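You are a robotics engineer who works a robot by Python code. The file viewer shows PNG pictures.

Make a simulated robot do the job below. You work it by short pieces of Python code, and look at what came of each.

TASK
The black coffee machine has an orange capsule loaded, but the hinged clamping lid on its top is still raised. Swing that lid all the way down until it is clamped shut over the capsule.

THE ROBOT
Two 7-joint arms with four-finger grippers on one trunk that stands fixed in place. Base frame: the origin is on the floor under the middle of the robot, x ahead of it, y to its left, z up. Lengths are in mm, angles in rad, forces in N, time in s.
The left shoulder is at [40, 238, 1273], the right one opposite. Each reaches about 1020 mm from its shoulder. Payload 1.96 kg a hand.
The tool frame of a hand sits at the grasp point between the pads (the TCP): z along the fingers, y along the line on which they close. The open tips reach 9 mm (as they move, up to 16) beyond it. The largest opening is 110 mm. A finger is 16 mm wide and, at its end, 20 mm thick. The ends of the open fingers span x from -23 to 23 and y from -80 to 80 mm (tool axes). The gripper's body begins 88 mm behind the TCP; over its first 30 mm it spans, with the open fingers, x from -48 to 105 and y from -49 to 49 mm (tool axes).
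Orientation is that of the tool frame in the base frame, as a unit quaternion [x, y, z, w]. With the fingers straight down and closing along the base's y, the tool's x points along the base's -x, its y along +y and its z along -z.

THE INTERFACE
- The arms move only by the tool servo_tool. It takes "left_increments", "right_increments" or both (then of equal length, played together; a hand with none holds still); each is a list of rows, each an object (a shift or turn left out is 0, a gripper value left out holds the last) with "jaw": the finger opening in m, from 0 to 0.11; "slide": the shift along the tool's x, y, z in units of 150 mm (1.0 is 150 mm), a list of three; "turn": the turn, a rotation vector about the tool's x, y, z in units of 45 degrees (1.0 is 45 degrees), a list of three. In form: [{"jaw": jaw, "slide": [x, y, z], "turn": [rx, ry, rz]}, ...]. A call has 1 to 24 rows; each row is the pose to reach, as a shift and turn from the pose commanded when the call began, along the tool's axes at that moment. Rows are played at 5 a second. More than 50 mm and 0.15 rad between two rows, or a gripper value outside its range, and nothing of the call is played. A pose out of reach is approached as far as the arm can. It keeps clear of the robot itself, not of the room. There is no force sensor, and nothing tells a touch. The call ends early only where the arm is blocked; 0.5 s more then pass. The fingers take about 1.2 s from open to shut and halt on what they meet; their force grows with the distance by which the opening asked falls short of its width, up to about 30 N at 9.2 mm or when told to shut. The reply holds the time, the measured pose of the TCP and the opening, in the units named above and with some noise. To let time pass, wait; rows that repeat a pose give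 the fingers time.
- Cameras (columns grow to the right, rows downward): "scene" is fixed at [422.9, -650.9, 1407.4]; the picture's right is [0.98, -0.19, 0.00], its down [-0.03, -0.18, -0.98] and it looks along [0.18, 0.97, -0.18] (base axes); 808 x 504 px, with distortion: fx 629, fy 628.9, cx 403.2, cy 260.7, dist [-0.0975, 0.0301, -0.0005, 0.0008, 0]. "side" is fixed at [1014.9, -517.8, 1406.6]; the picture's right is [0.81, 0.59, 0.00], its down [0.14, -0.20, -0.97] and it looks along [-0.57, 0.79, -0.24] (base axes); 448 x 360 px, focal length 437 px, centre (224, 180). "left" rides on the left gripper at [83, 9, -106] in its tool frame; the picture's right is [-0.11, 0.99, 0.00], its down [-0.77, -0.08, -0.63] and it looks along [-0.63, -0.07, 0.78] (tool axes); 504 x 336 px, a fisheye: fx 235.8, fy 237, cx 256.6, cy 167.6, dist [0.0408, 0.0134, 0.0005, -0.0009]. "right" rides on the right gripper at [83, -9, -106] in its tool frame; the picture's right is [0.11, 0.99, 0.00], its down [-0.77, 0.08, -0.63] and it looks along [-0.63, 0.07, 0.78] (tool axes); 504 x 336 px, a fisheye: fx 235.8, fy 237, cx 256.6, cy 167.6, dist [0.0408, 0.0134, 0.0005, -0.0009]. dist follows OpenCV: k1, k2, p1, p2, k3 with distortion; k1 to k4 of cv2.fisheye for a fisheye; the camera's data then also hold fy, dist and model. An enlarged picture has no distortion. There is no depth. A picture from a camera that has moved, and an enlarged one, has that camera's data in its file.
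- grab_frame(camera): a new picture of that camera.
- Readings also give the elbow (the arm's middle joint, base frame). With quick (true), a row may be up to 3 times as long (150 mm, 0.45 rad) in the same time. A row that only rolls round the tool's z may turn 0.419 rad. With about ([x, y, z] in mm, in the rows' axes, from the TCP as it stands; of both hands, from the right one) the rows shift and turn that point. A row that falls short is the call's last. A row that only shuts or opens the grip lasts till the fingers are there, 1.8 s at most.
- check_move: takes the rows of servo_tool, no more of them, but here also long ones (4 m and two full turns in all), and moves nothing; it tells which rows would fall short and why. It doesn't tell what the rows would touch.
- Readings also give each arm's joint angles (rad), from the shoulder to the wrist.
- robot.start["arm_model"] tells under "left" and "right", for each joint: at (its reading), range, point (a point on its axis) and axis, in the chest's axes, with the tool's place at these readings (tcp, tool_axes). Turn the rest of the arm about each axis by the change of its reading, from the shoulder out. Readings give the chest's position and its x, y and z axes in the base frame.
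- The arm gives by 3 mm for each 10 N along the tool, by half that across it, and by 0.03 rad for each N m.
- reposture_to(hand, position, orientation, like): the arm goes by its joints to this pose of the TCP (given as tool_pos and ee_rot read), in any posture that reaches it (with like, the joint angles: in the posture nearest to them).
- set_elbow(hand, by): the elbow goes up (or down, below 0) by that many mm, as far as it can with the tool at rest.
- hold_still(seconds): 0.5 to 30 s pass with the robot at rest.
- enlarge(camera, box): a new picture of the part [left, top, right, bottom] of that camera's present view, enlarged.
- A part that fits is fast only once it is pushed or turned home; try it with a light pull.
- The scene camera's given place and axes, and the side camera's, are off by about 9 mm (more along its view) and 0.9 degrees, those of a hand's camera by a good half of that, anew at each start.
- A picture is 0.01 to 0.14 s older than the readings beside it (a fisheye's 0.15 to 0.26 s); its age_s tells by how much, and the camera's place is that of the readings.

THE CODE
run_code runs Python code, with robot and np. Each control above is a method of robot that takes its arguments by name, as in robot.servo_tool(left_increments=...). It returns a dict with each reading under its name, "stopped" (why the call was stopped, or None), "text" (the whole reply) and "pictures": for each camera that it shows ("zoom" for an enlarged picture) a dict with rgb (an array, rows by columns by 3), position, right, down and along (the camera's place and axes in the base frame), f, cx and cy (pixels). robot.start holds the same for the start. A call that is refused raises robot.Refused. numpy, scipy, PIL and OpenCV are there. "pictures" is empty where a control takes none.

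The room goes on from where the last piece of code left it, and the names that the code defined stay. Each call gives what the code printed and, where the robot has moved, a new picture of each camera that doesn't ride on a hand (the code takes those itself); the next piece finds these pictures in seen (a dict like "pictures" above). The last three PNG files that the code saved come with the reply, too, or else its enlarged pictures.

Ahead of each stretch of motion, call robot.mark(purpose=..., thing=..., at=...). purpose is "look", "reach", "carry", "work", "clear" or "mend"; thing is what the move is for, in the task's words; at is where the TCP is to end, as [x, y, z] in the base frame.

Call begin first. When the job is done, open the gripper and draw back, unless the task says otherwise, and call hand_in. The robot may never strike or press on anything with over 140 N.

Request:
begin()

```text
The code runs in /workdir/runs/start0.
clock: 0.0
left_tool_pos: [308.7, 194.3, 1413.5]
left_ee_rot: [-0.084, 0.996, -0.001, -0.001]
left_finger_gap: 109.9
left_joint angles: [2.276, 0.738, -1.262, 2.096, -1.606, 2.429, -2.302]
left_elbow: [299.4, 512.1, 1505.9]
right_tool_pos: [350.9, -101.1, 1413.0]
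right_ee_rot: [-0.084, 0.997, 0.0, 0.0]
right_finger_gap: 110.0
right_joint angles: [2.278, 0.52, -1.358, 1.957, -1.583, 2.265, -2.52]
right_elbow: [341.0, -430.2, 1538.0]
chest position: [0.3, 0.1, 1273.3]
chest axes: [[1.0, 0.0, 0.0], [0.0, 1.0, 0.0], [0.0, 0.0, 1.0]]
at 0 s; pictures: scene, side
```

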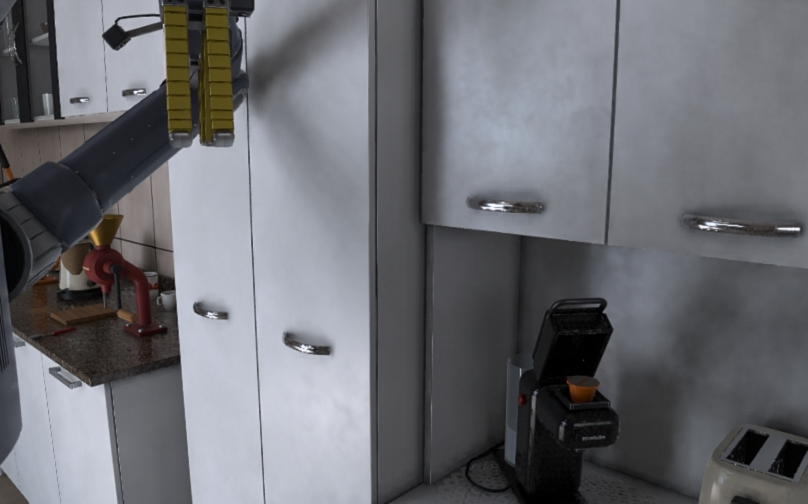

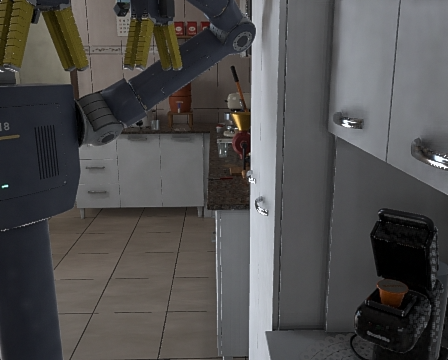

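```python
import json
print(robot.start.keys())
for k,v in robot.start['pictures'].items():
    print(k,{a:b for a,b in v.items() if a!='rgb'})
print(robot.start['arm_model'])
z1=robot.enlarge(camera='scene',box=[470,280,670,504])
z2=robot.enlarge(camera='side',box=[330,190,448,360])
for z in (z1,z2):
    for k,v in z['pictures'].items(): print(k,v['rgb'].shape,{a:b for a,b in v.items() if a!='rgb'})
```

```text
dict_keys(['stopped', 'text', 'clock', 'left_tool_pos', 'left_ee_rot', 'left_finger_gap', 'left_joint angles', 'left_elbow', 'right_tool_pos', 'right_ee_rot', 'right_finger_gap', 'right_joint angles', 'right_elbow', 'chest position', 'chest axes', 'pictures', 'arm_model'])
scene {'position': array([ 422.9, -650.9, 1407.4]), 'right': array([ 0.9822, -0.1876,  0.    ]), 'down': array([-0.0344, -0.18  , -0.9831]), 'along': array([ 0.1845,  0.9656, -0.1832]), 'f': 629.0, 'cx': 403.2, 'cy': 260.7, 'fy': 628.9, 'dist': array([-0.0975,  0.0301, -0.0005,  0.0008,  0.    ]), 'model': 'radial', 'age_s': 0.048}
right {'position': array([ 272.1, -123.2, 1520.1]), 'right': array([-0.2709,  0.9626,  0.0021]), 'down': array([0.7478, 0.2091, 0.6301]), 'along': array([ 0.6061,  0.1723, -0.7765]), 'f': 235.8, 'cx': 256.6, 'cy': 167.6, 'fy': 237.0, 'dist': array([ 0.0408,  0.0134,  0.0005, -0.0009]), 'model': 'fisheye', 'age_s': 0.19}
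left {'position': array([ 225.7,  189.6, 1518.7]), 'right': array([-0.0596,  0.9982, -0.0029]), 'down': array([0.7762, 0.0482, 0.6288]), 'along': array([ 0.6278,  0.0352, -0.7776]), 'f': 235.8, 'cx': 256.6, 'cy': 167.6, 'fy': 237.0, 'dist': array([ 0.0408,  0.0134,  0.0005, -0.0009]), 'model': 'fisheye', 'age_s': 0.197}
side {'position': array([1014.9, -517.8, 1406.6]), 'right': array([0.8107, 0.5854, 0.    ]), 'down': array([ 0.1415, -0.196 , -0.9703]), 'along': array([-0.5681,  0.7867, -0.2417]), 'f': 436.6, 'cx': 224.0, 'cy': 180.0, 'age_s': 0.028}
{'left': {'at': [2.27608, 0.73897, -1.26257, 2.09701, -1.6064, 2.42863, -2.30174], 'range': [[-1.15192, 2.96706], [-0.40143, 2.56563], [-2.56563, 2.56563], [0.03491, 2.51327], [-2.86234, 2.86234], [-2.86234, 2.86234], [-3.00197, 3.00197]], 'point': [[40.0, 161.1, 0.0], [40.0, 238.3, 0.0], [114.7, 327.7, 63.6], [298.7, 513.1, 233.4], [316.3, 416.5, 293.0], [309.3, 195.3, 367.4], [309.3, 195.2, 312.4]], 'axis': [[0.0, -1.0, 0.0], [-0.6483, 0.0, 0.7614], [-0.5628, -0.6736, -0.4792], [0.7733, -0.2242, -0.593], [0.0301, 0.9473, -0.3189], [0.5393, 0.6787, 0.4985], [0.0006, 0.002, 1.0]], 'slides': [False, False, False, False, False, False, False], 'tcp': [309.2, 194.8, 139.6], 'tool_axes': [[-0.9859, -0.1672, 0.0009], [-0.1672, 0.9859, -0.0018], [-0.0006, -0.002, -1.0]]}, 'right': {'at': [2.27783, 0.52046, -1.35717, 1.95651, -1.58301, 2.26474, -2.52095], 'range': [[-1.15192, 2.96706], [-0.40143, 2.56563], [-2.56563, 2.56563], [0.03491, 2.51327], [-2.86234, 2.86234], [-2.86234, 2.86234], [-3.00197, 3.00197]], 'point': [[40.0, -161.1, 0.0], [40.0, -238.3, 0.0], [127.6, -304.3, 74.8], [339.6, -430.3, 265.2], [359.0, -328.1, 313.6], [351.2, -100.9, 367.3], [351.2, -100.9, 312.3]], 'axis': [[0.0, -1.0, 0.0], [0.6496, 0.0, -0.7603], [0.6596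, -0.4973, 0.5636], [-0.715, -0.184, 0.6745], [-0.0334, 0.9726, 0.2299], [-0.6139, 0.6112, -0.4996], [-0.0005, 0.0005, -1.0]], 'slides': [False, False, False, False, False, False, False], 'tcp': [351.1, -100.8, 139.5], 'tool_axes': [[-0.9861, -0.1661, 0.0004], [-0.1662, 0.9861, 0.0006], [-0.0005, 0.0005, -1.0]]}}
zoom (507, 808, 3) {'position': array([ 422.9, -650.9, 1407.4]), 'right': array([ 0.9822, -0.1876,  0.    ]), 'down': array([-0.0344, -0.18  , -0.9831]), 'along': array([ 0.1845,  0.9656, -0.1832]), 'f': 1375.4, 'cx': 30.3, 'cy': -42.3, 'age_s': 0.047}
zoom (360, 448, 3) {'position': array([1014.9, -517.8, 1406.6]), 'right': array([0.8107, 0.5854, 0.    ]), 'down': array([ 0.1415, -0.196 , -0.9703]), 'along': array([-0.5681,  0.7867, -0.2417]), 'f': 924.6, 'cx': -26.4, 'cy': -21.2, 'age_s': 0.044}
at 3 s; pictures: 002_zoom.png, 003_zoom.png
```

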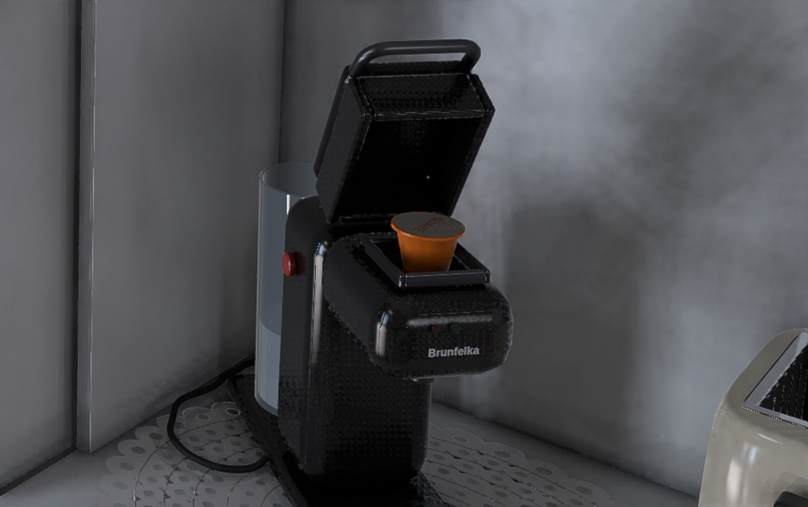

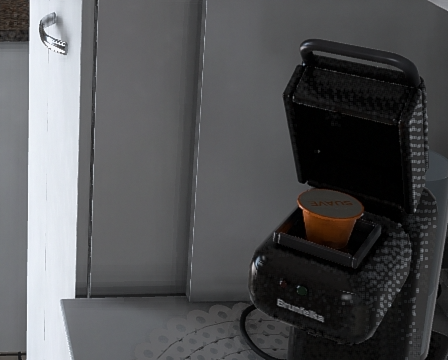

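```python
from PIL import Image
import cv2
def bright(rgb,g=0.5):
    return (255*(rgb/255.)**g).astype(np.uint8)
zs=robot.enlarge(camera='scene',box=[500,290,640,430])['pictures']['zoom']
zd=robot.enlarge(camera='side',box=[345,200,448,350])['pictures']['zoom']
for n,z in (('s',zs),('d',zd)):
    print(z['rgb'].shape,{a:b for a,b in z.items() if a!='rgb'})
    im=Image.fromarray(bright(z['rgb'],0.55)); im=im.resize((im.width*2,im.height*2),Image.LANCZOS); im.save(f'b_{n}.png')
Image.fromarray(np.hstack([robot.start['pictures']['left']['rgb'],robot.start['pictures']['right']['rgb']])).save('hands.png')
```

```text
(507, 808, 3) {'position': array([ 422.9, -650.9, 1407.4]), 'right': array([ 0.9822, -0.1876,  0.    ]), 'down': array([-0.0344, -0.18  , -0.9831]), 'along': array([ 0.1845,  0.9656, -0.1832]), 'f': 2221.4, 'cx': -193.9, 'cy': -103.9, 'age_s': 0.036}
(360, 448, 3) {'position': array([1014.9, -517.8, 1406.6]), 'right': array([0.8107, 0.5854, 0.    ]), 'down': array([ 0.1415, -0.196 , -0.9703]), 'along': array([-0.5681,  0.7867, -0.2417]), 'f': 1047.9, 'cx': -89.6, 'cy': -48.0, 'age_s': 0.033}
at 7 s; pictures: b_s.png, b_d.png, hands.png
```

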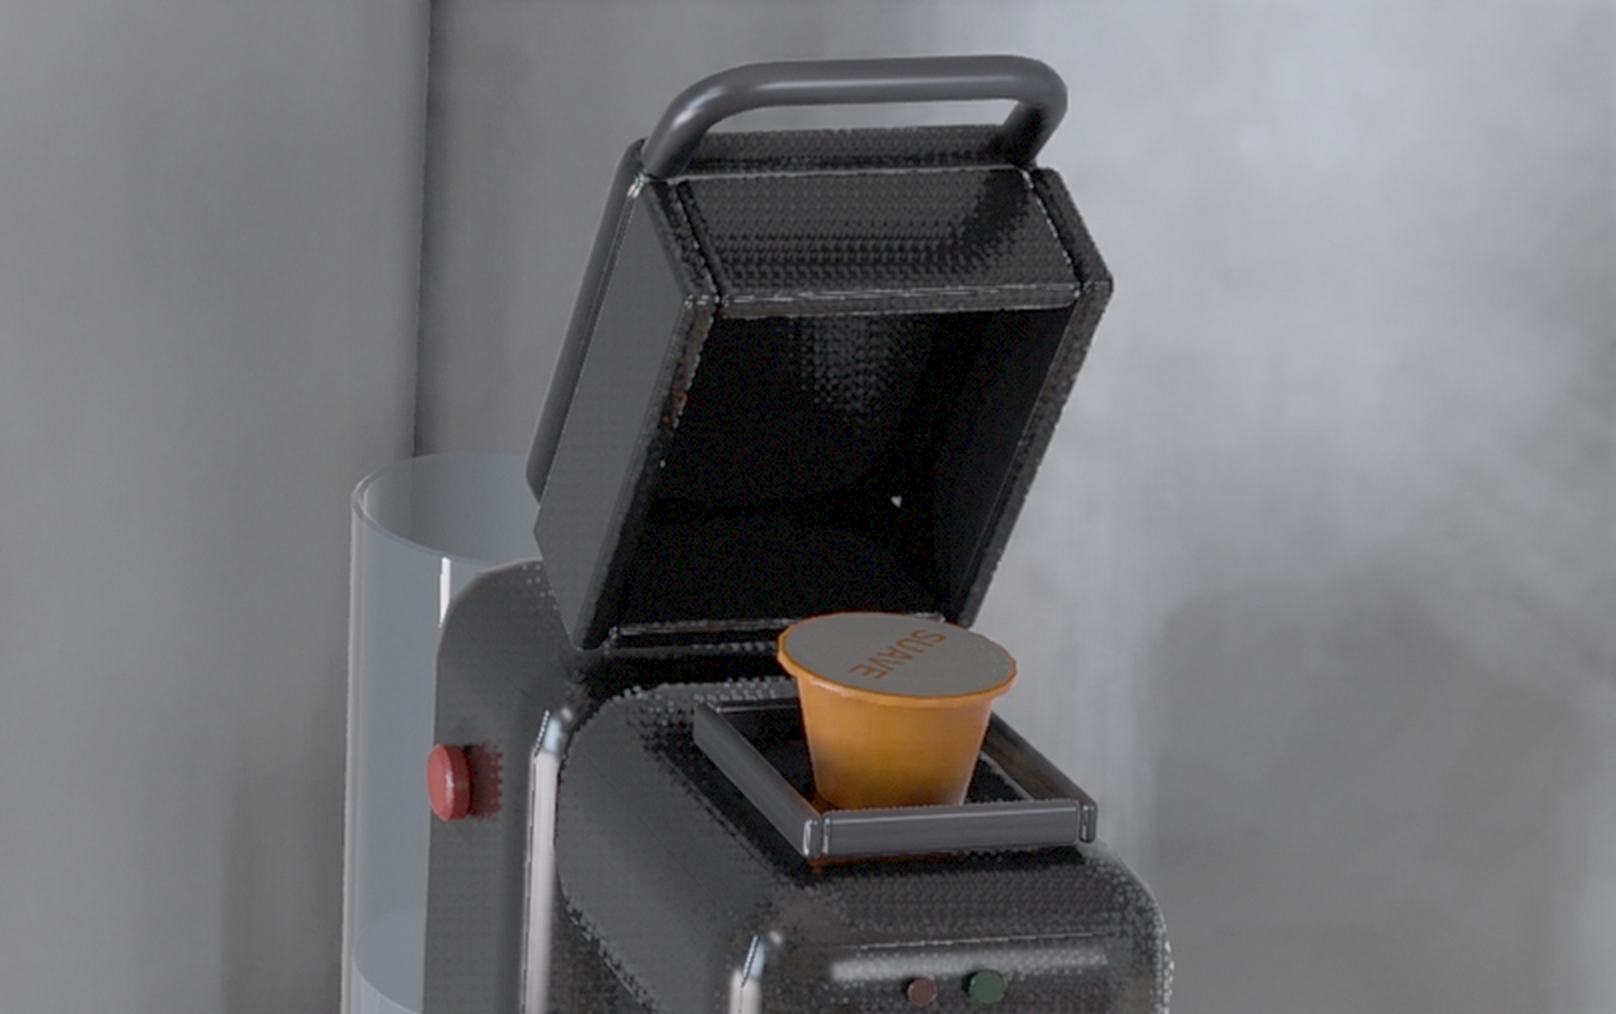

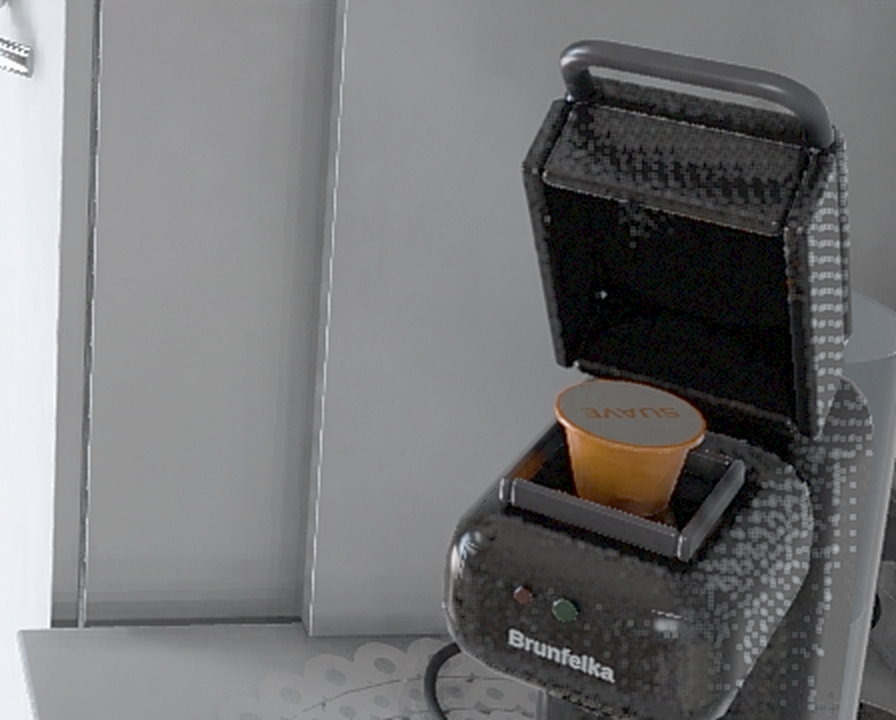

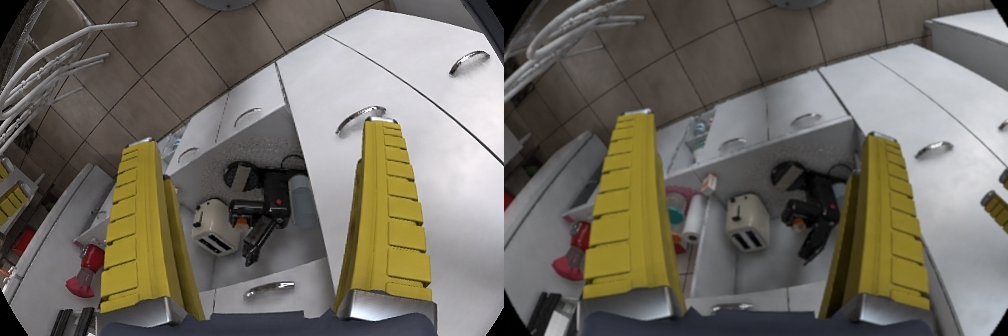

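```python
zl=robot.enlarge(camera='left',box=[205,150,325,280])['pictures']['zoom']
zr=robot.enlarge(camera='right',box=[245,150,365,280])['pictures']['zoom']
for n,z in (('l',zl),('r',zr)):
    print(z['rgb'].shape,{a:b for a,b in z.items() if a!='rgb'})
    im=Image.fromarray(bright(z['rgb'],0.6)); im=im.resize((im.width*3,im.height*3),Image.LANCZOS); im.save(f'b_{n}.png')
```

```text
(504, 504, 3) {'position': array([ 225.7,  189.6, 1518.7]), 'right': array([-0.0596,  0.9982, -0.0029]), 'down': array([0.7762, 0.0481, 0.6288]), 'along': array([ 0.6278,  0.0352, -0.7776]), 'f': 844.2, 'cx': 217.6, 'cy': 64.0, 'age_s': 0.207}
(504, 504, 3) {'position': array([ 272.1, -123.2, 1520.1]), 'right': array([-0.271 ,  0.9626,  0.0021]), 'down': array([0.7478, 0.2091, 0.6301]), 'along': array([ 0.6061,  0.1723, -0.7765]), 'f': 809.6, 'cx': 59.9, 'cy': 63.8, 'age_s': 0.206}
at 10 s; pictures: b_l.png, b_r.png
```

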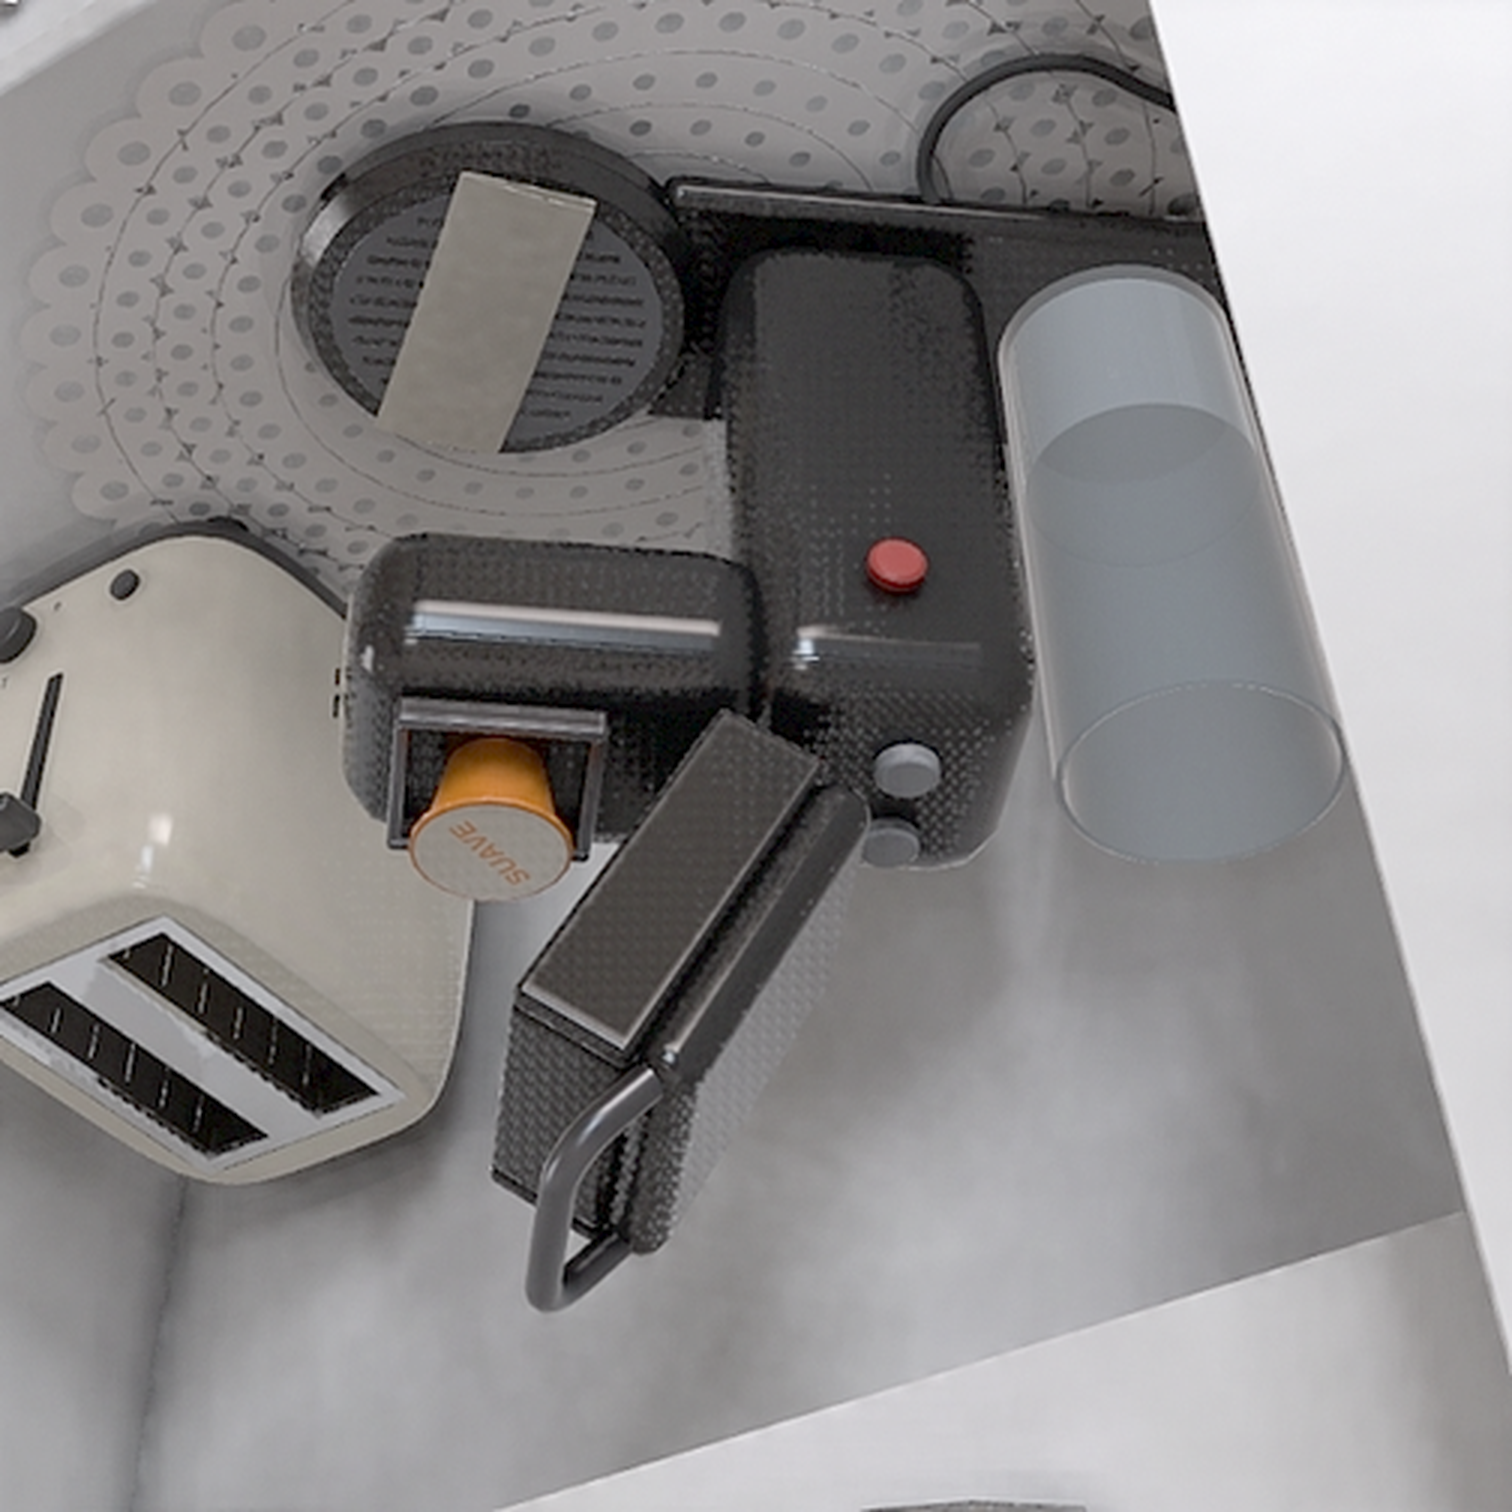

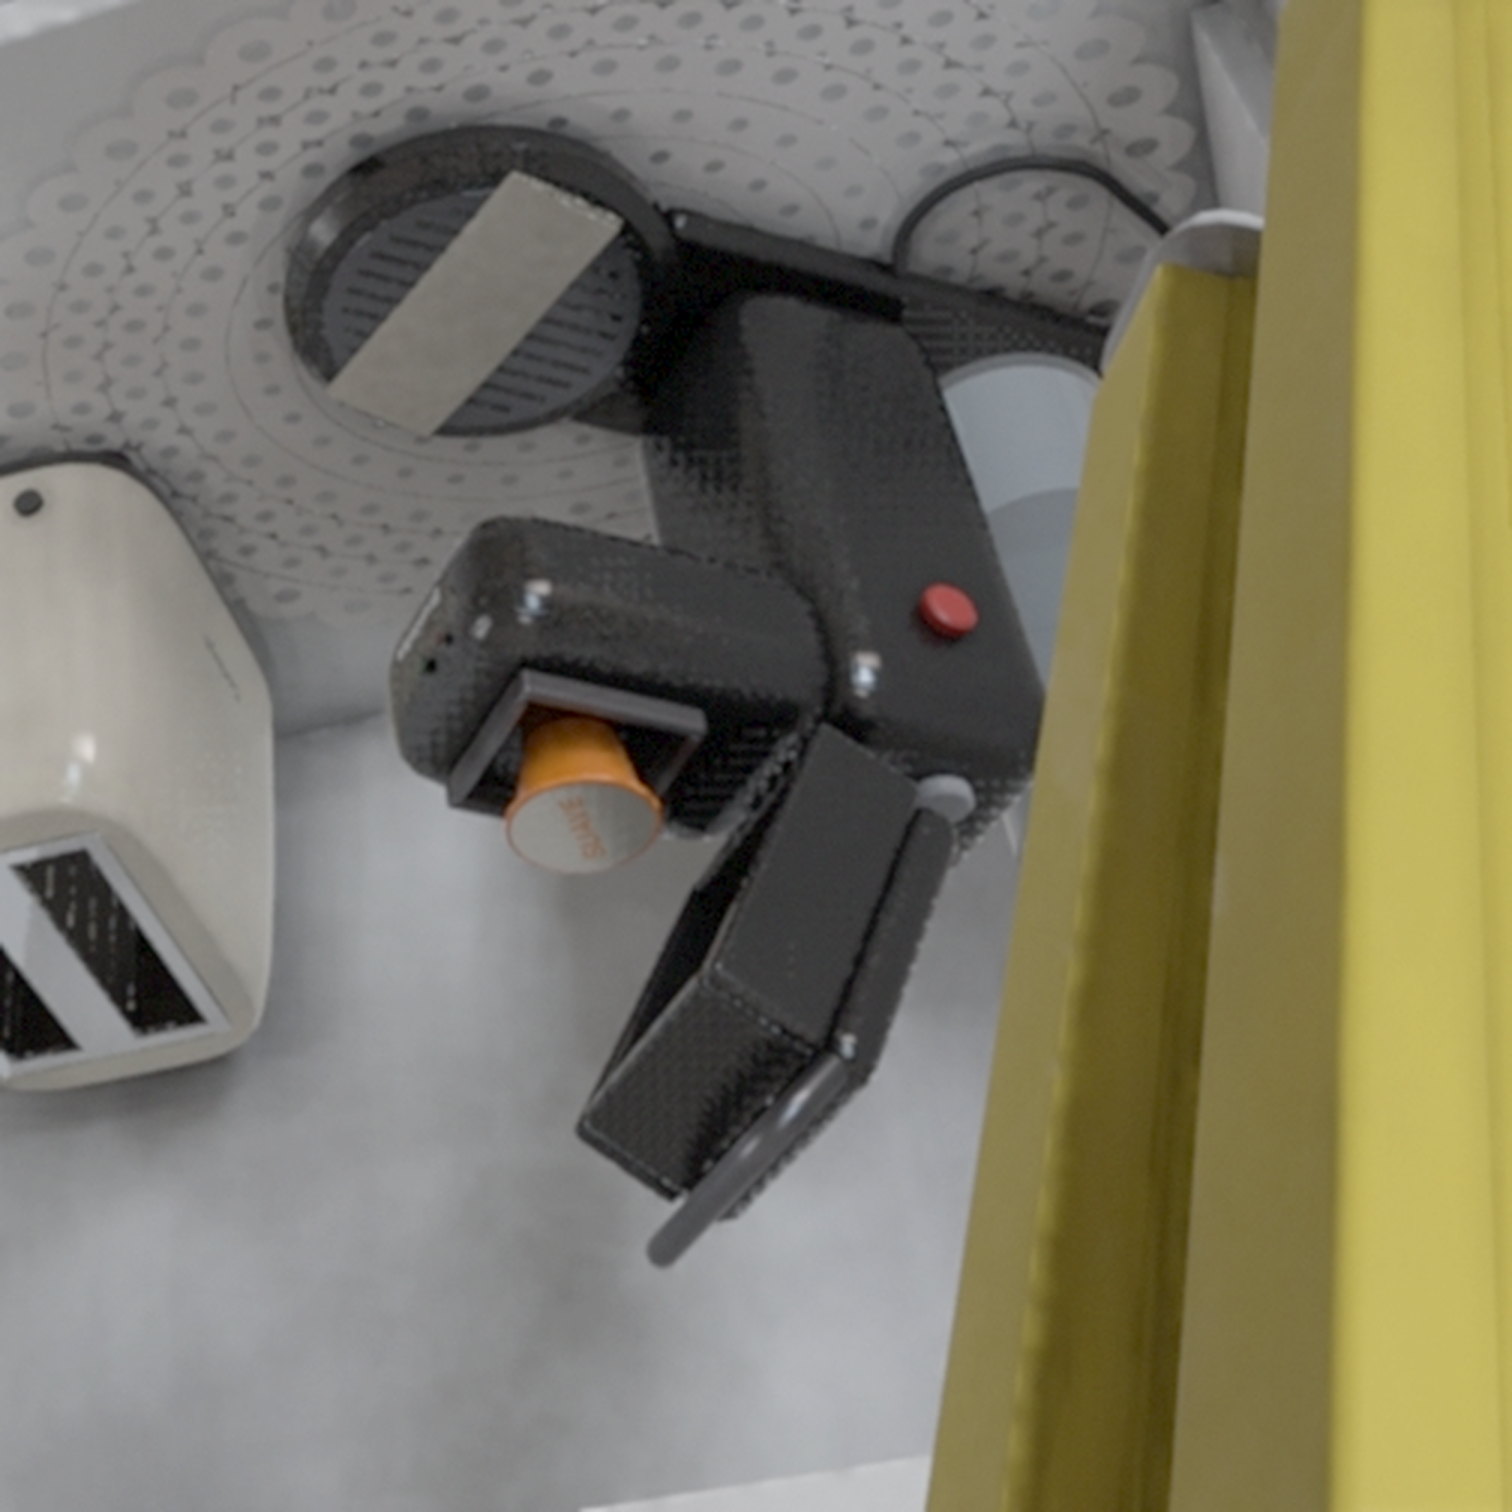

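```python
from scipy.optimize import least_squares
from scipy.spatial.transform import Rotation as Rot
cams={'s':(zs,2),'d':(zd,2),'l':(zl,3),'r':(zr,3)}
obs={
'cap':{'s':(897,655),'d':(631,414),'l':(490,850),'r':(584,827)},
'redbtn':{'s':(441,783),'l':(897,564),'r':(951,610)},
'trayFA':{'s':(810,819),'d':(503,480),'l':(402,716),'r':(525,690)},
'trayFB':{'s':(1095,803),'d':(686,540),'l':(390,848),'r':(449,802)},
'lidFA':{'s':(692,298),'d':(526,162),'l':(519,992),'r':(708,972)},
'lidFB':{'s':(1111,284),'d':(803,232),'l':(492,1172),'r':(578,1130)},
'lidRA':{'s':(580,648),'d':(560,365),'l':(725,711),'r':(826,724)},
'lidRB':{'s':(968,628),'d':(812,437)},
'lidFAt':{'s':(641,180),'d':(562,100),'l':(626,1048),'r':(828,1045)},
'green':{'s':(987,986),'d':(566,609),'r':(430,665),'l':(337,708)},
'red':{'s':(921,991),'d':(523,594),'r':(448,638),'l':(339,677)},
'lidRAt':{'s':(535,531),'l':(818,764),'r':(917,787)},
}
def camR(c): return np.array([c['right'],c['down'],c['along']])
def proj(c,sc,P,d=np.zeros(6)):
    R=camR(c)@Rot.from_rotvec(d[3:]).as_matrix().T
    q=(np.atleast_2d(P)-c['position']-d[:3])@R.T
    return np.stack([(c['f']*q[:,0]/q[:,2]+c['cx'])*sc,(c['f']*q[:,1]/q[:,2]+c['cy'])*sc],1)
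def ray(c,sc,uv,d=np.zeros(6)):
    R=camR(c)@Rot.from_rotvec(d[3:]).as_matrix().T
    v=R.T@np.array([(uv[0]/sc-c['cx'])/c['f'],(uv[1]/sc-c['cy'])/c['f'],1]); return c['position']+d[:3],v/np.linalg.norm(v)
def tri(rays):
    A=sum(np.eye(3)-np.outer(v,v) for p,v in rays); b=sum((np.eye(3)-np.outer(v,v))@p for p,v in rays)
    return np.linalg.solve(A,b)
def bundle(cams,obs,sig):
    names=list(obs); ck=list(cams)
    P0=np.array([tri([ray(*cams[k],uv) for k,uv in obs[n].items()]) for n in names])
    def res(x):
        D=x[:6*len(ck)].reshape(-1,6); P=x[6*len(ck):].reshape(-1,3); r=[]
        for i,n in enumerate(names):
            for k,uv in obs[n].items():
                r+=list((proj(*cams[k],P[i],D[ck.index(k)])[0]-uv)/3.)
        for i,k in enumerate(ck):
            r+=list(D[i,:3]/sig[k][0])+list(D[i,3:]/sig[k][1])
        return np.array(r)
    s=least_squares(res,np.r_[np.zeros(6*len(ck)),P0.ravel()],x_scale='jac')
    D=s.x[:6*len(ck)].reshape(-1,6); P=s.x[6*len(ck):].reshape(-1,3)
    cov=np.linalg.inv(s.jac.T@s.jac); sd=np.sqrt(np.diag(cov))[6*len(ck):].reshape(-1,3)
    for i,n in enumerate(names):
        print(n,P[i].round(1),P0[i].round(1),sd[i].round(1),{k:(proj(*cams[k],P[i],D[ck.index(k)])[0]-uv).round(0).tolist() for k,uv in obs[n].items()})
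    for i,k in enumerate(ck): print(k,D[i,:3].round(1),np.degrees(D[i,3:]).round(2))
    return dict(zip(names,P)),dict(zip(ck,D))
sig={'s':(6,0.009),'d':(6,0.009),'l':(3,0.006),'r':(3,0.006)}
Pts,Dc=bundle(cams,obs,sig)
```

```text
cap [ 856.7  175.1 1051.8] [ 855.4  176.3 1055.6] [4.9 4.  4.7] {'s': [1.0, -0.0], 'd': [-1.0, 0.0], 'l': [0.0, 1.0], 'r': [1.0, -1.0]}
redbtn [805.2 297.1 976.1] [805.5 298.3 976.7] [5.1 4.8 5.5] {'s': [2.0, -1.0], 'l': [-1.0, -1.0], 'r': [2.0, -1.0]}
trayFA [ 824.1  146.2 1029.5] [ 822.7  147.6 1033.1] [4.7 3.9 4.7] {'s': [-0.0, 2.0], 'd': [1.0, -1.0], 'l': [-3.0, 2.0], 'r': [4.0, 0.0]}
trayFB [ 885.5  142.5 1029.9] [ 884.2  143.9 1033.4] [5.  4.  4.8] {'s': [1.0, 1.0], 'd': [0.0, -1.0], 'l': [-2.0, -2.0], 'r': [2.0, 3.0]}
lidFA [ 811.4  185.  1130.2] [ 810.2  186.  1134.1] [4.6 3.8 4.2] {'s': [2.0, -2.0], 'd': [0.0, 3.0], 'l': [-4.0, -0.0], 'r': [6.0, -1.0]}
lidFB [ 903.1  180.5 1129. ] [ 901.9  181.6 1132.5] [5.1 4.  4.3] {'s': [-1.0, 0.0], 'd': [1.0, 1.0], 'l': [0.0, 1.0], 'r': [-1.0, 0.0]}
lidRA [ 814.4  242.9 1030. ] [ 812.6  243.8 1034.3] [4.9 4.4 5. ] {'s': [-2.0, 1.0], 'd': [1.0, 0.0], 'l': [-1.0, -0.0], 'r': [-1.0, 2.0]}
lidRB [ 905.1  235.2 1031.4] [ 904.8  233.6 1039.8] [5.4 4.9 5.1] {'s': [-0.0, -1.0], 'd': [-0.0, 1.0]}
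lidFAt [ 812.3  215.7 1146.4] [ 811.4  216.7 1150. ] [4.7 4.  4.1] {'s': [-0.0, 2.0], 'd': [-2.0, -3.0], 'l': [4.0, 4.0], 'r': [-4.0, -4.0]}
green [ 854.   125.1 1001. ] [ 852.4  126.7 1004.8] [4.9 3.9 4.9] {'s': [0.0, -1.0], 'd': [-1.0, 0.0], 'r': [-4.0, 1.0], 'l': [3.0, -2.0]}
red [ 839.8  125.9 1000.8] [ 838.1  127.6 1004.7] [4.8 3.9 4.9] {'s': [-1.0, -1.0], 'd': [0.0, 1.0], 'r': [-4.0, 1.0], 'l': [3.0, -2.0]}
lidRAt [ 814.5  270.  1048.1] [ 814.9  271.3 1048.6] [5.  4.5 4.9] {'s': [-0.0, 0.0], 'l': [0.0, -1.0], 'r': [-1.0, 1.0]}
s [ 1.1  3.2 -3.2] [-0.07  0.01  0.07]
d [ 0.3 -2.9 -3.5] [-0.41 -0.15 -0.01]
l [-1.  -0.7  2.4] [ 0.03  0.22 -0.14]
r [ 0.6  0.7 -0.7] [-0.17 -0.36  0.09]
at 10 s; pictures: none, as the robot has not moved
```

```python
es=robot.enlarge(camera='scene',box=[340,150,808,504])['pictures']['zoom']
ed=robot.enlarge(camera='side',box=[230,80,448,360])['pictures']['zoom']
el=robot.enlarge(camera='left',box=[150,50,400,330])['pictures']['zoom']
for n,z in (('s',es),('d',ed),('l',el)):
    print(z['rgb'].shape,{a:b for a,b in z.items() if a!='rgb'})
    im=Image.fromarray(bright(z['rgb'],0.7)); im=im.resize((im.width*2,im.height*2),Image.LANCZOS); im.save(f'e_{n}.png')
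```

```text
(507, 808, 3) {'position': array([ 422.9, -650.9, 1407.4]), 'right': array([ 0.9822, -0.1876,  0.    ]), 'down': array([-0.0344, -0.18  , -0.9831]), 'along': array([ 0.1845,  0.9656, -0.1832]), 'f': 859.2, 'cx': 209.4, 'cy': 157.0, 'age_s': 0.046}
(360, 448, 3) {'position': array([1014.9, -517.8, 1406.6]), 'right': array([0.8107, 0.5854, 0.    ]), 'down': array([ 0.1415, -0.196 , -0.9703]), 'along': array([-0.5681,  0.7867, -0.2417]), 'f': 561.4, 'cx': 160.0, 'cy': 128.6, 'age_s': 0.03}
(504, 504, 3) {'position': array([ 225.7,  189.6, 1518.7]), 'right': array([-0.0595,  0.9982, -0.0029]), 'down': array([0.7761, 0.0481, 0.6288]), 'along': array([ 0.6278,  0.0352, -0.7776]), 'f': 333.4, 'cx': 211.4, 'cy': 201.5, 'age_s': 0.216}
at 13 s; pictures: e_s.png, e_d.png, e_l.png
```

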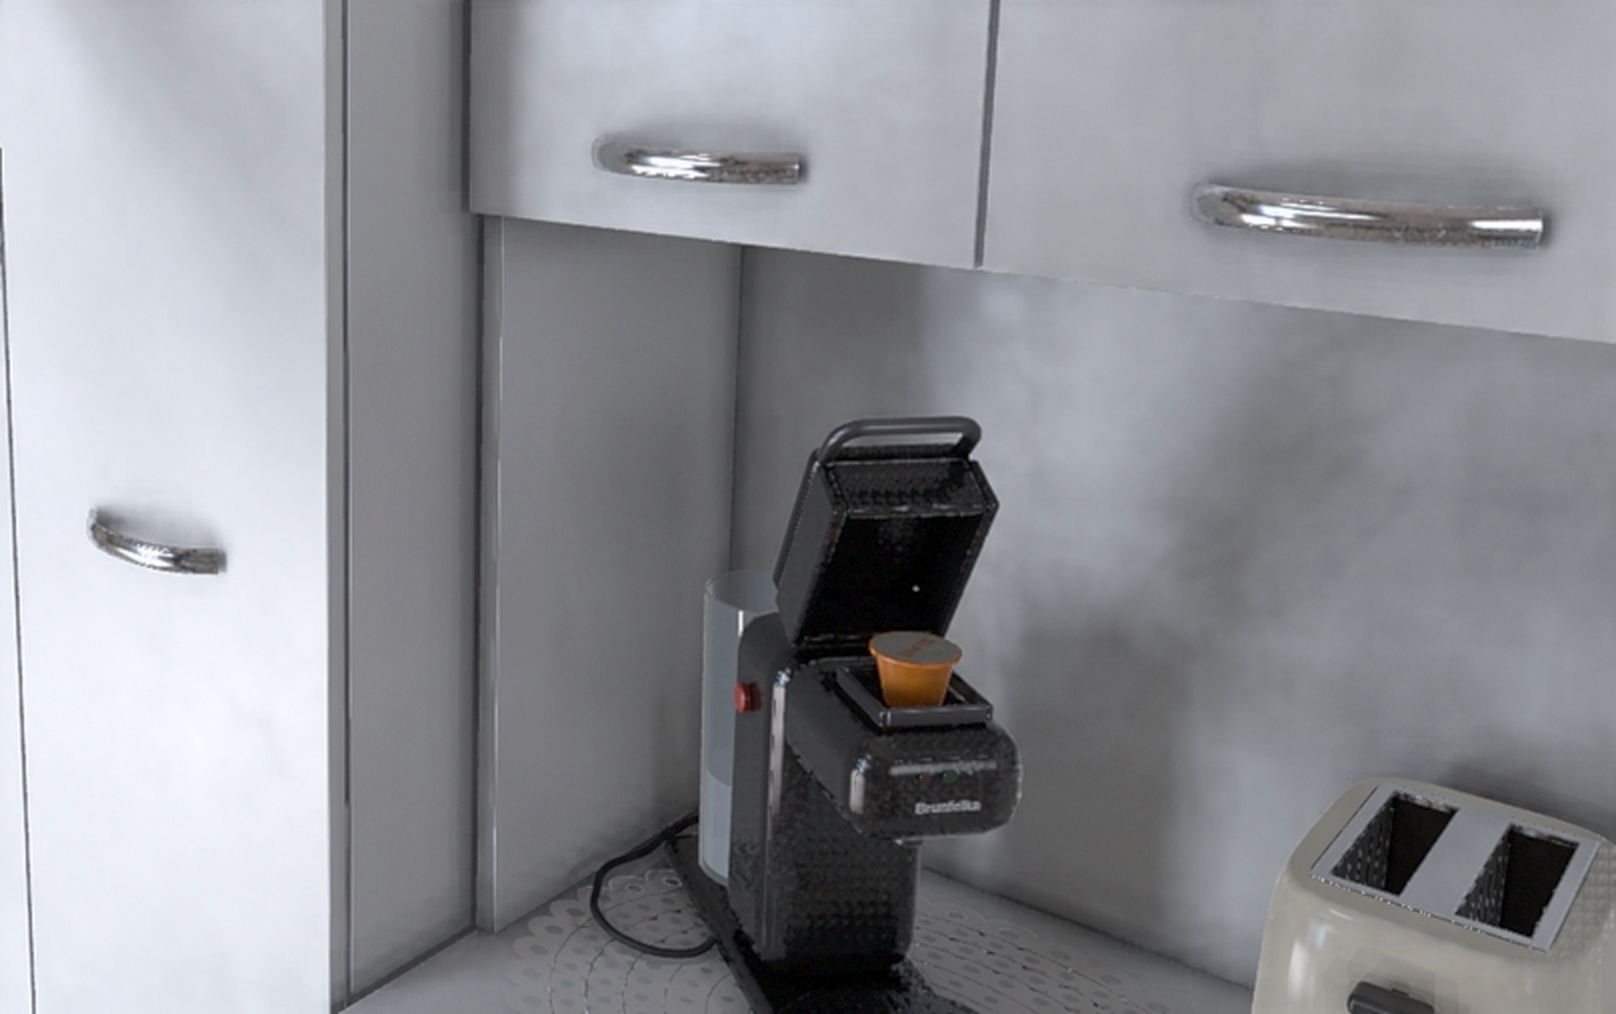

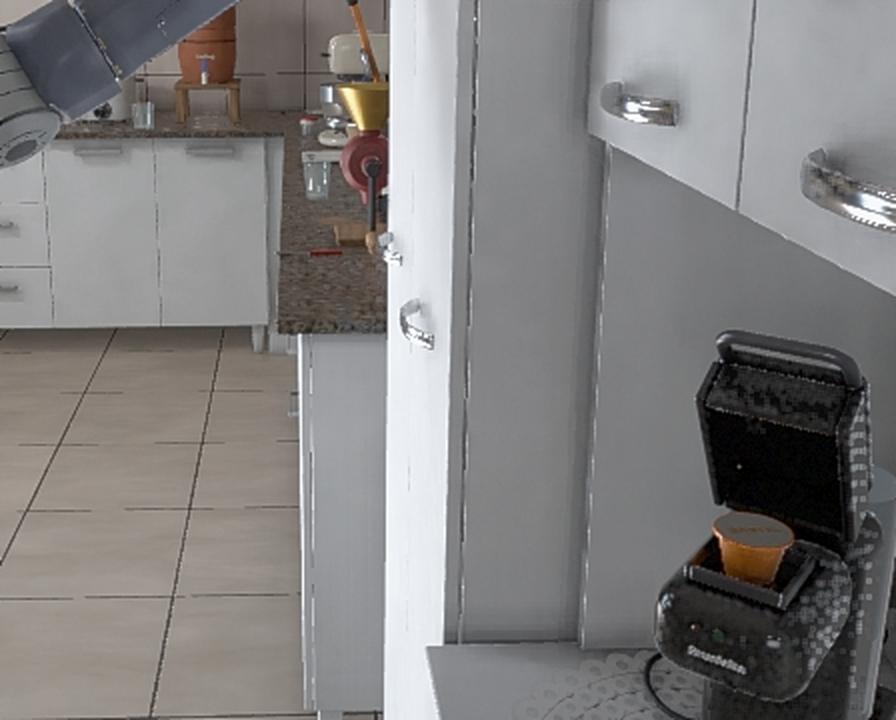

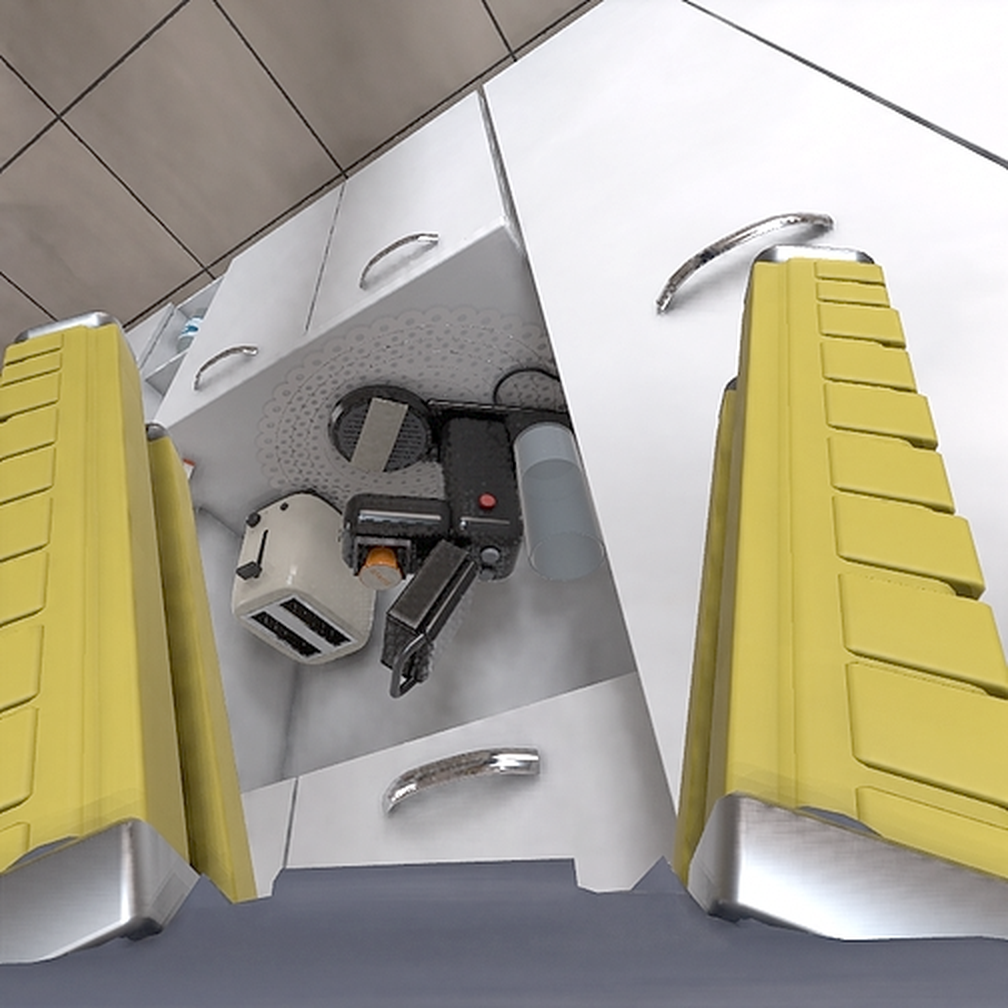

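```python
cams2={'s':(es,2),'d':(ed,2),'l':(el,2)}
def T(o,cs):
    rs=[ray(*cs[k],uv,Dc[k]) for k,uv in o.items()]
    P=tri(rs); return P.round(1),[round(np.linalg.norm(np.cross(P-p,v)),1) for p,v in rs]
env={'cabL':{'s':(470,211),'d':(589,133)},
'cabM':{'s':(978,267),'d':(737,209),'l':(298,776)},
'h1a':{'s':(600,152),'d':(610,98),'l':(538,762)},
'h1b':{'s':(803,168),'d':(678,113),'l':(388,803)},
'h2a':{'s':(1198,200),'d':(815,165)},
'tallh':{'s':(225,560),'d':(432,341),'l':(662,308)},
'tallh2':{'s':(92,525),'d':(412,308),'l':(830,223)},
'cornerfoot':{'s':(495,932),'d':(583,648)},
'counterc':{'d':(427,647),'l':(503,222)},
}
for n,o in env.items(): print(n,T(o,cams2))
more={'btn1':{'l':(907,772),'r':(945,800)},
'trayRA':{'s':(697,703),'l':(605,728),'r':(704,728)},
'trayFAbot':{'s':(809,857),'d':(503,502),'l':(403,698),'r':(526,672)},
'trayFBbot':{'s':(1095,840),'d':(685,558)},
'trayRB':{'d':(744,463),'l':(587,860)},
'hA':{'s':(660,170),'d':(580,95),'l':(650,1085),'r':(835,1068)},
'hB':{'s':(1016,158),'d':(820,138),'l':(622,1245)},
'hcB':{'s':(1040,80),'d':(797,98),'l':(548,1290),'r':(664,1250)},
'hcA':{'s':(722,92),'d':(580,57),'l':(572,1160),'r':(790,1105)},
'glint':{'s':(897,500),'d':(602,295)},
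}
for n,o in more.items(): print(n,T(o,cams))
```

```text
cabL (array([ 649.3,  370.8, 1270.9]), [np.float64(1.6), np.float64(1.6)])
cabM (array([ 845.1,  114.5, 1272.3]), [np.float64(1.0), np.float64(1.0), np.float64(0.7)])
h1a (array([ 702.4,  292.1, 1313.3]), [np.float64(4.8), np.float64(7.0), np.float64(4.6)])
h1b (array([ 784.1,  191.9, 1314.1]), [np.float64(2.5), np.float64(2.6), np.float64(1.9)])
h2a (array([ 900.7,   26.9, 1314.6]), [np.float64(0.5), np.float64(0.5)])
tallh (array([ 493.2,  395.5, 1049.9]), [np.float64(4.4), np.float64(3.9), np.float64(2.5)])
tallh2 (array([ 411.5,  497.8, 1046.5]), [np.float64(3.4), np.float64(7.7), np.float64(5.6)])
cornerfoot (array([670.4, 376.5, 785.9]), [np.float64(0.6), np.float64(0.6)])
counterc (array([544.3, 300.9, 777.5]), [np.float64(1.6), np.float64(1.6)])
btn1 (array([ 844.7,  301.4, 1025.4]), [np.float64(0.5), np.float64(0.5)])
trayRA (array([ 826.7,  207.4, 1029.4]), [np.float64(1.1), np.float64(1.0), np.float64(0.7)])
trayFAbot (array([ 824.7,  146.5, 1021.3]), [np.float64(0.3), np.float64(0.6), np.float64(0.2), np.float64(0.3)])
trayFBbot (array([ 885.7,  142.4, 1022.5]), [np.float64(0.4), np.float64(0.4)])
trayRB (array([ 889.1,  205. , 1030.1]), [np.float64(0.1), np.float64(0.1)])
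hA (array([ 819.1,  220.9, 1148.7]), [np.float64(1.4), np.float64(2.0), np.float64(2.4), np.float64(1.1)])
hB (array([ 899.7,  217.2, 1149.2]), [np.float64(2.3), np.float64(1.2), np.float64(2.3)])
hcB (array([ 893.4,  197.8, 1168.9]), [np.float64(0.8), np.float64(0.6), np.float64(0.3), np.float64(0.6)])
hcA (array([ 821.7,  202.6, 1167.8]), [np.float64(2.4), np.float64(0.7), np.float64(3.6), np.float64(5.4)])
glint (array([ 846.7,  161.8, 1095.1]), [np.float64(3.4), np.float64(3.4)])
at 13 s; pictures: none, as the robot has not moved
```

```python
g1=robot.enlarge(camera='side',box=[0,0,200,100])['pictures']['zoom']
g2=robot.enlarge(camera='scene',box=[80,0,300,160])['pictures']['zoom']
a=cv2.resize(bright(g1['rgb'],0.7),None,fx=808/448,fy=808/448,interpolation=cv2.INTER_CUBIC)
Image.fromarray(np.vstack([a[:, :808],bright(g2['rgb'],0.7)])).save('g.png')
# lid model
yaw=np.radians(-3.1)
ax=np.array([np.cos(yaw),np.sin(yaw),0]); fw=np.array([np.sin(yaw),-np.cos(yaw),0]); up=np.array([0,0,1.])
RB=np.array([859.8,239.8,1030.3]); th0=np.radians(60)
def lidpt0(s,u,w): return RB+s*ax+u*(np.cos(th0)*fw+np.sin(th0)*up)+w*(-np.sin(th0)*fw+np.cos(th0)*up)
def boxedges(f,lo,hi):
    import itertools
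    C=list(itertools.product(*zip(lo,hi))); E=[]
    for i,p in enumerate(C):
        for q in C[i+1:]:
            if sum(x!=y for x,y in zip(p,q))==1: E.append((f(*p),f(*q)))
    return E
def overlay(c,sc,d,E,g=0.6,col=(0,255,0)):
    im=cv2.resize(bright(c['rgb'],g),None,fx=sc,fy=sc,interpolation=cv2.INTER_CUBIC)
    for p,q in E:
        a,b=proj(c,sc,np.array([p,q]),d)
        cv2.line(im,tuple(np.round(a).astype(int).tolist()),tuple(np.round(b).astype(int).tolist()),col,1,cv2.LINE_AA)
    return im
E=boxedges(lidpt0,(-46,0,0),(46,116,33.5))+boxedges(lidpt0,(-46,6,33.5),(46,116,46))+[(lidpt0(-36,140,35),lidpt0(36,140,35))]
i1=overlay(zl,3,Dc['l'],E)[650:1350,400:1000]; i2=overlay(zr,3,Dc['r'],E)[650:1350,480:1080]
Image.fromarray(np.hstack([i1,i2])).save('o1.png')
i1=overlay(zs,2,Dc['s'],E)[0:720,480:1160]; i2=overlay(zd,2,Dc['d'],E)[0:720,400:896]
Image.fromarray(np.hstack([i1,i2])).save('o2.png')
```

```text
at 17 s; pictures: g.png, o1.png, o2.png
```

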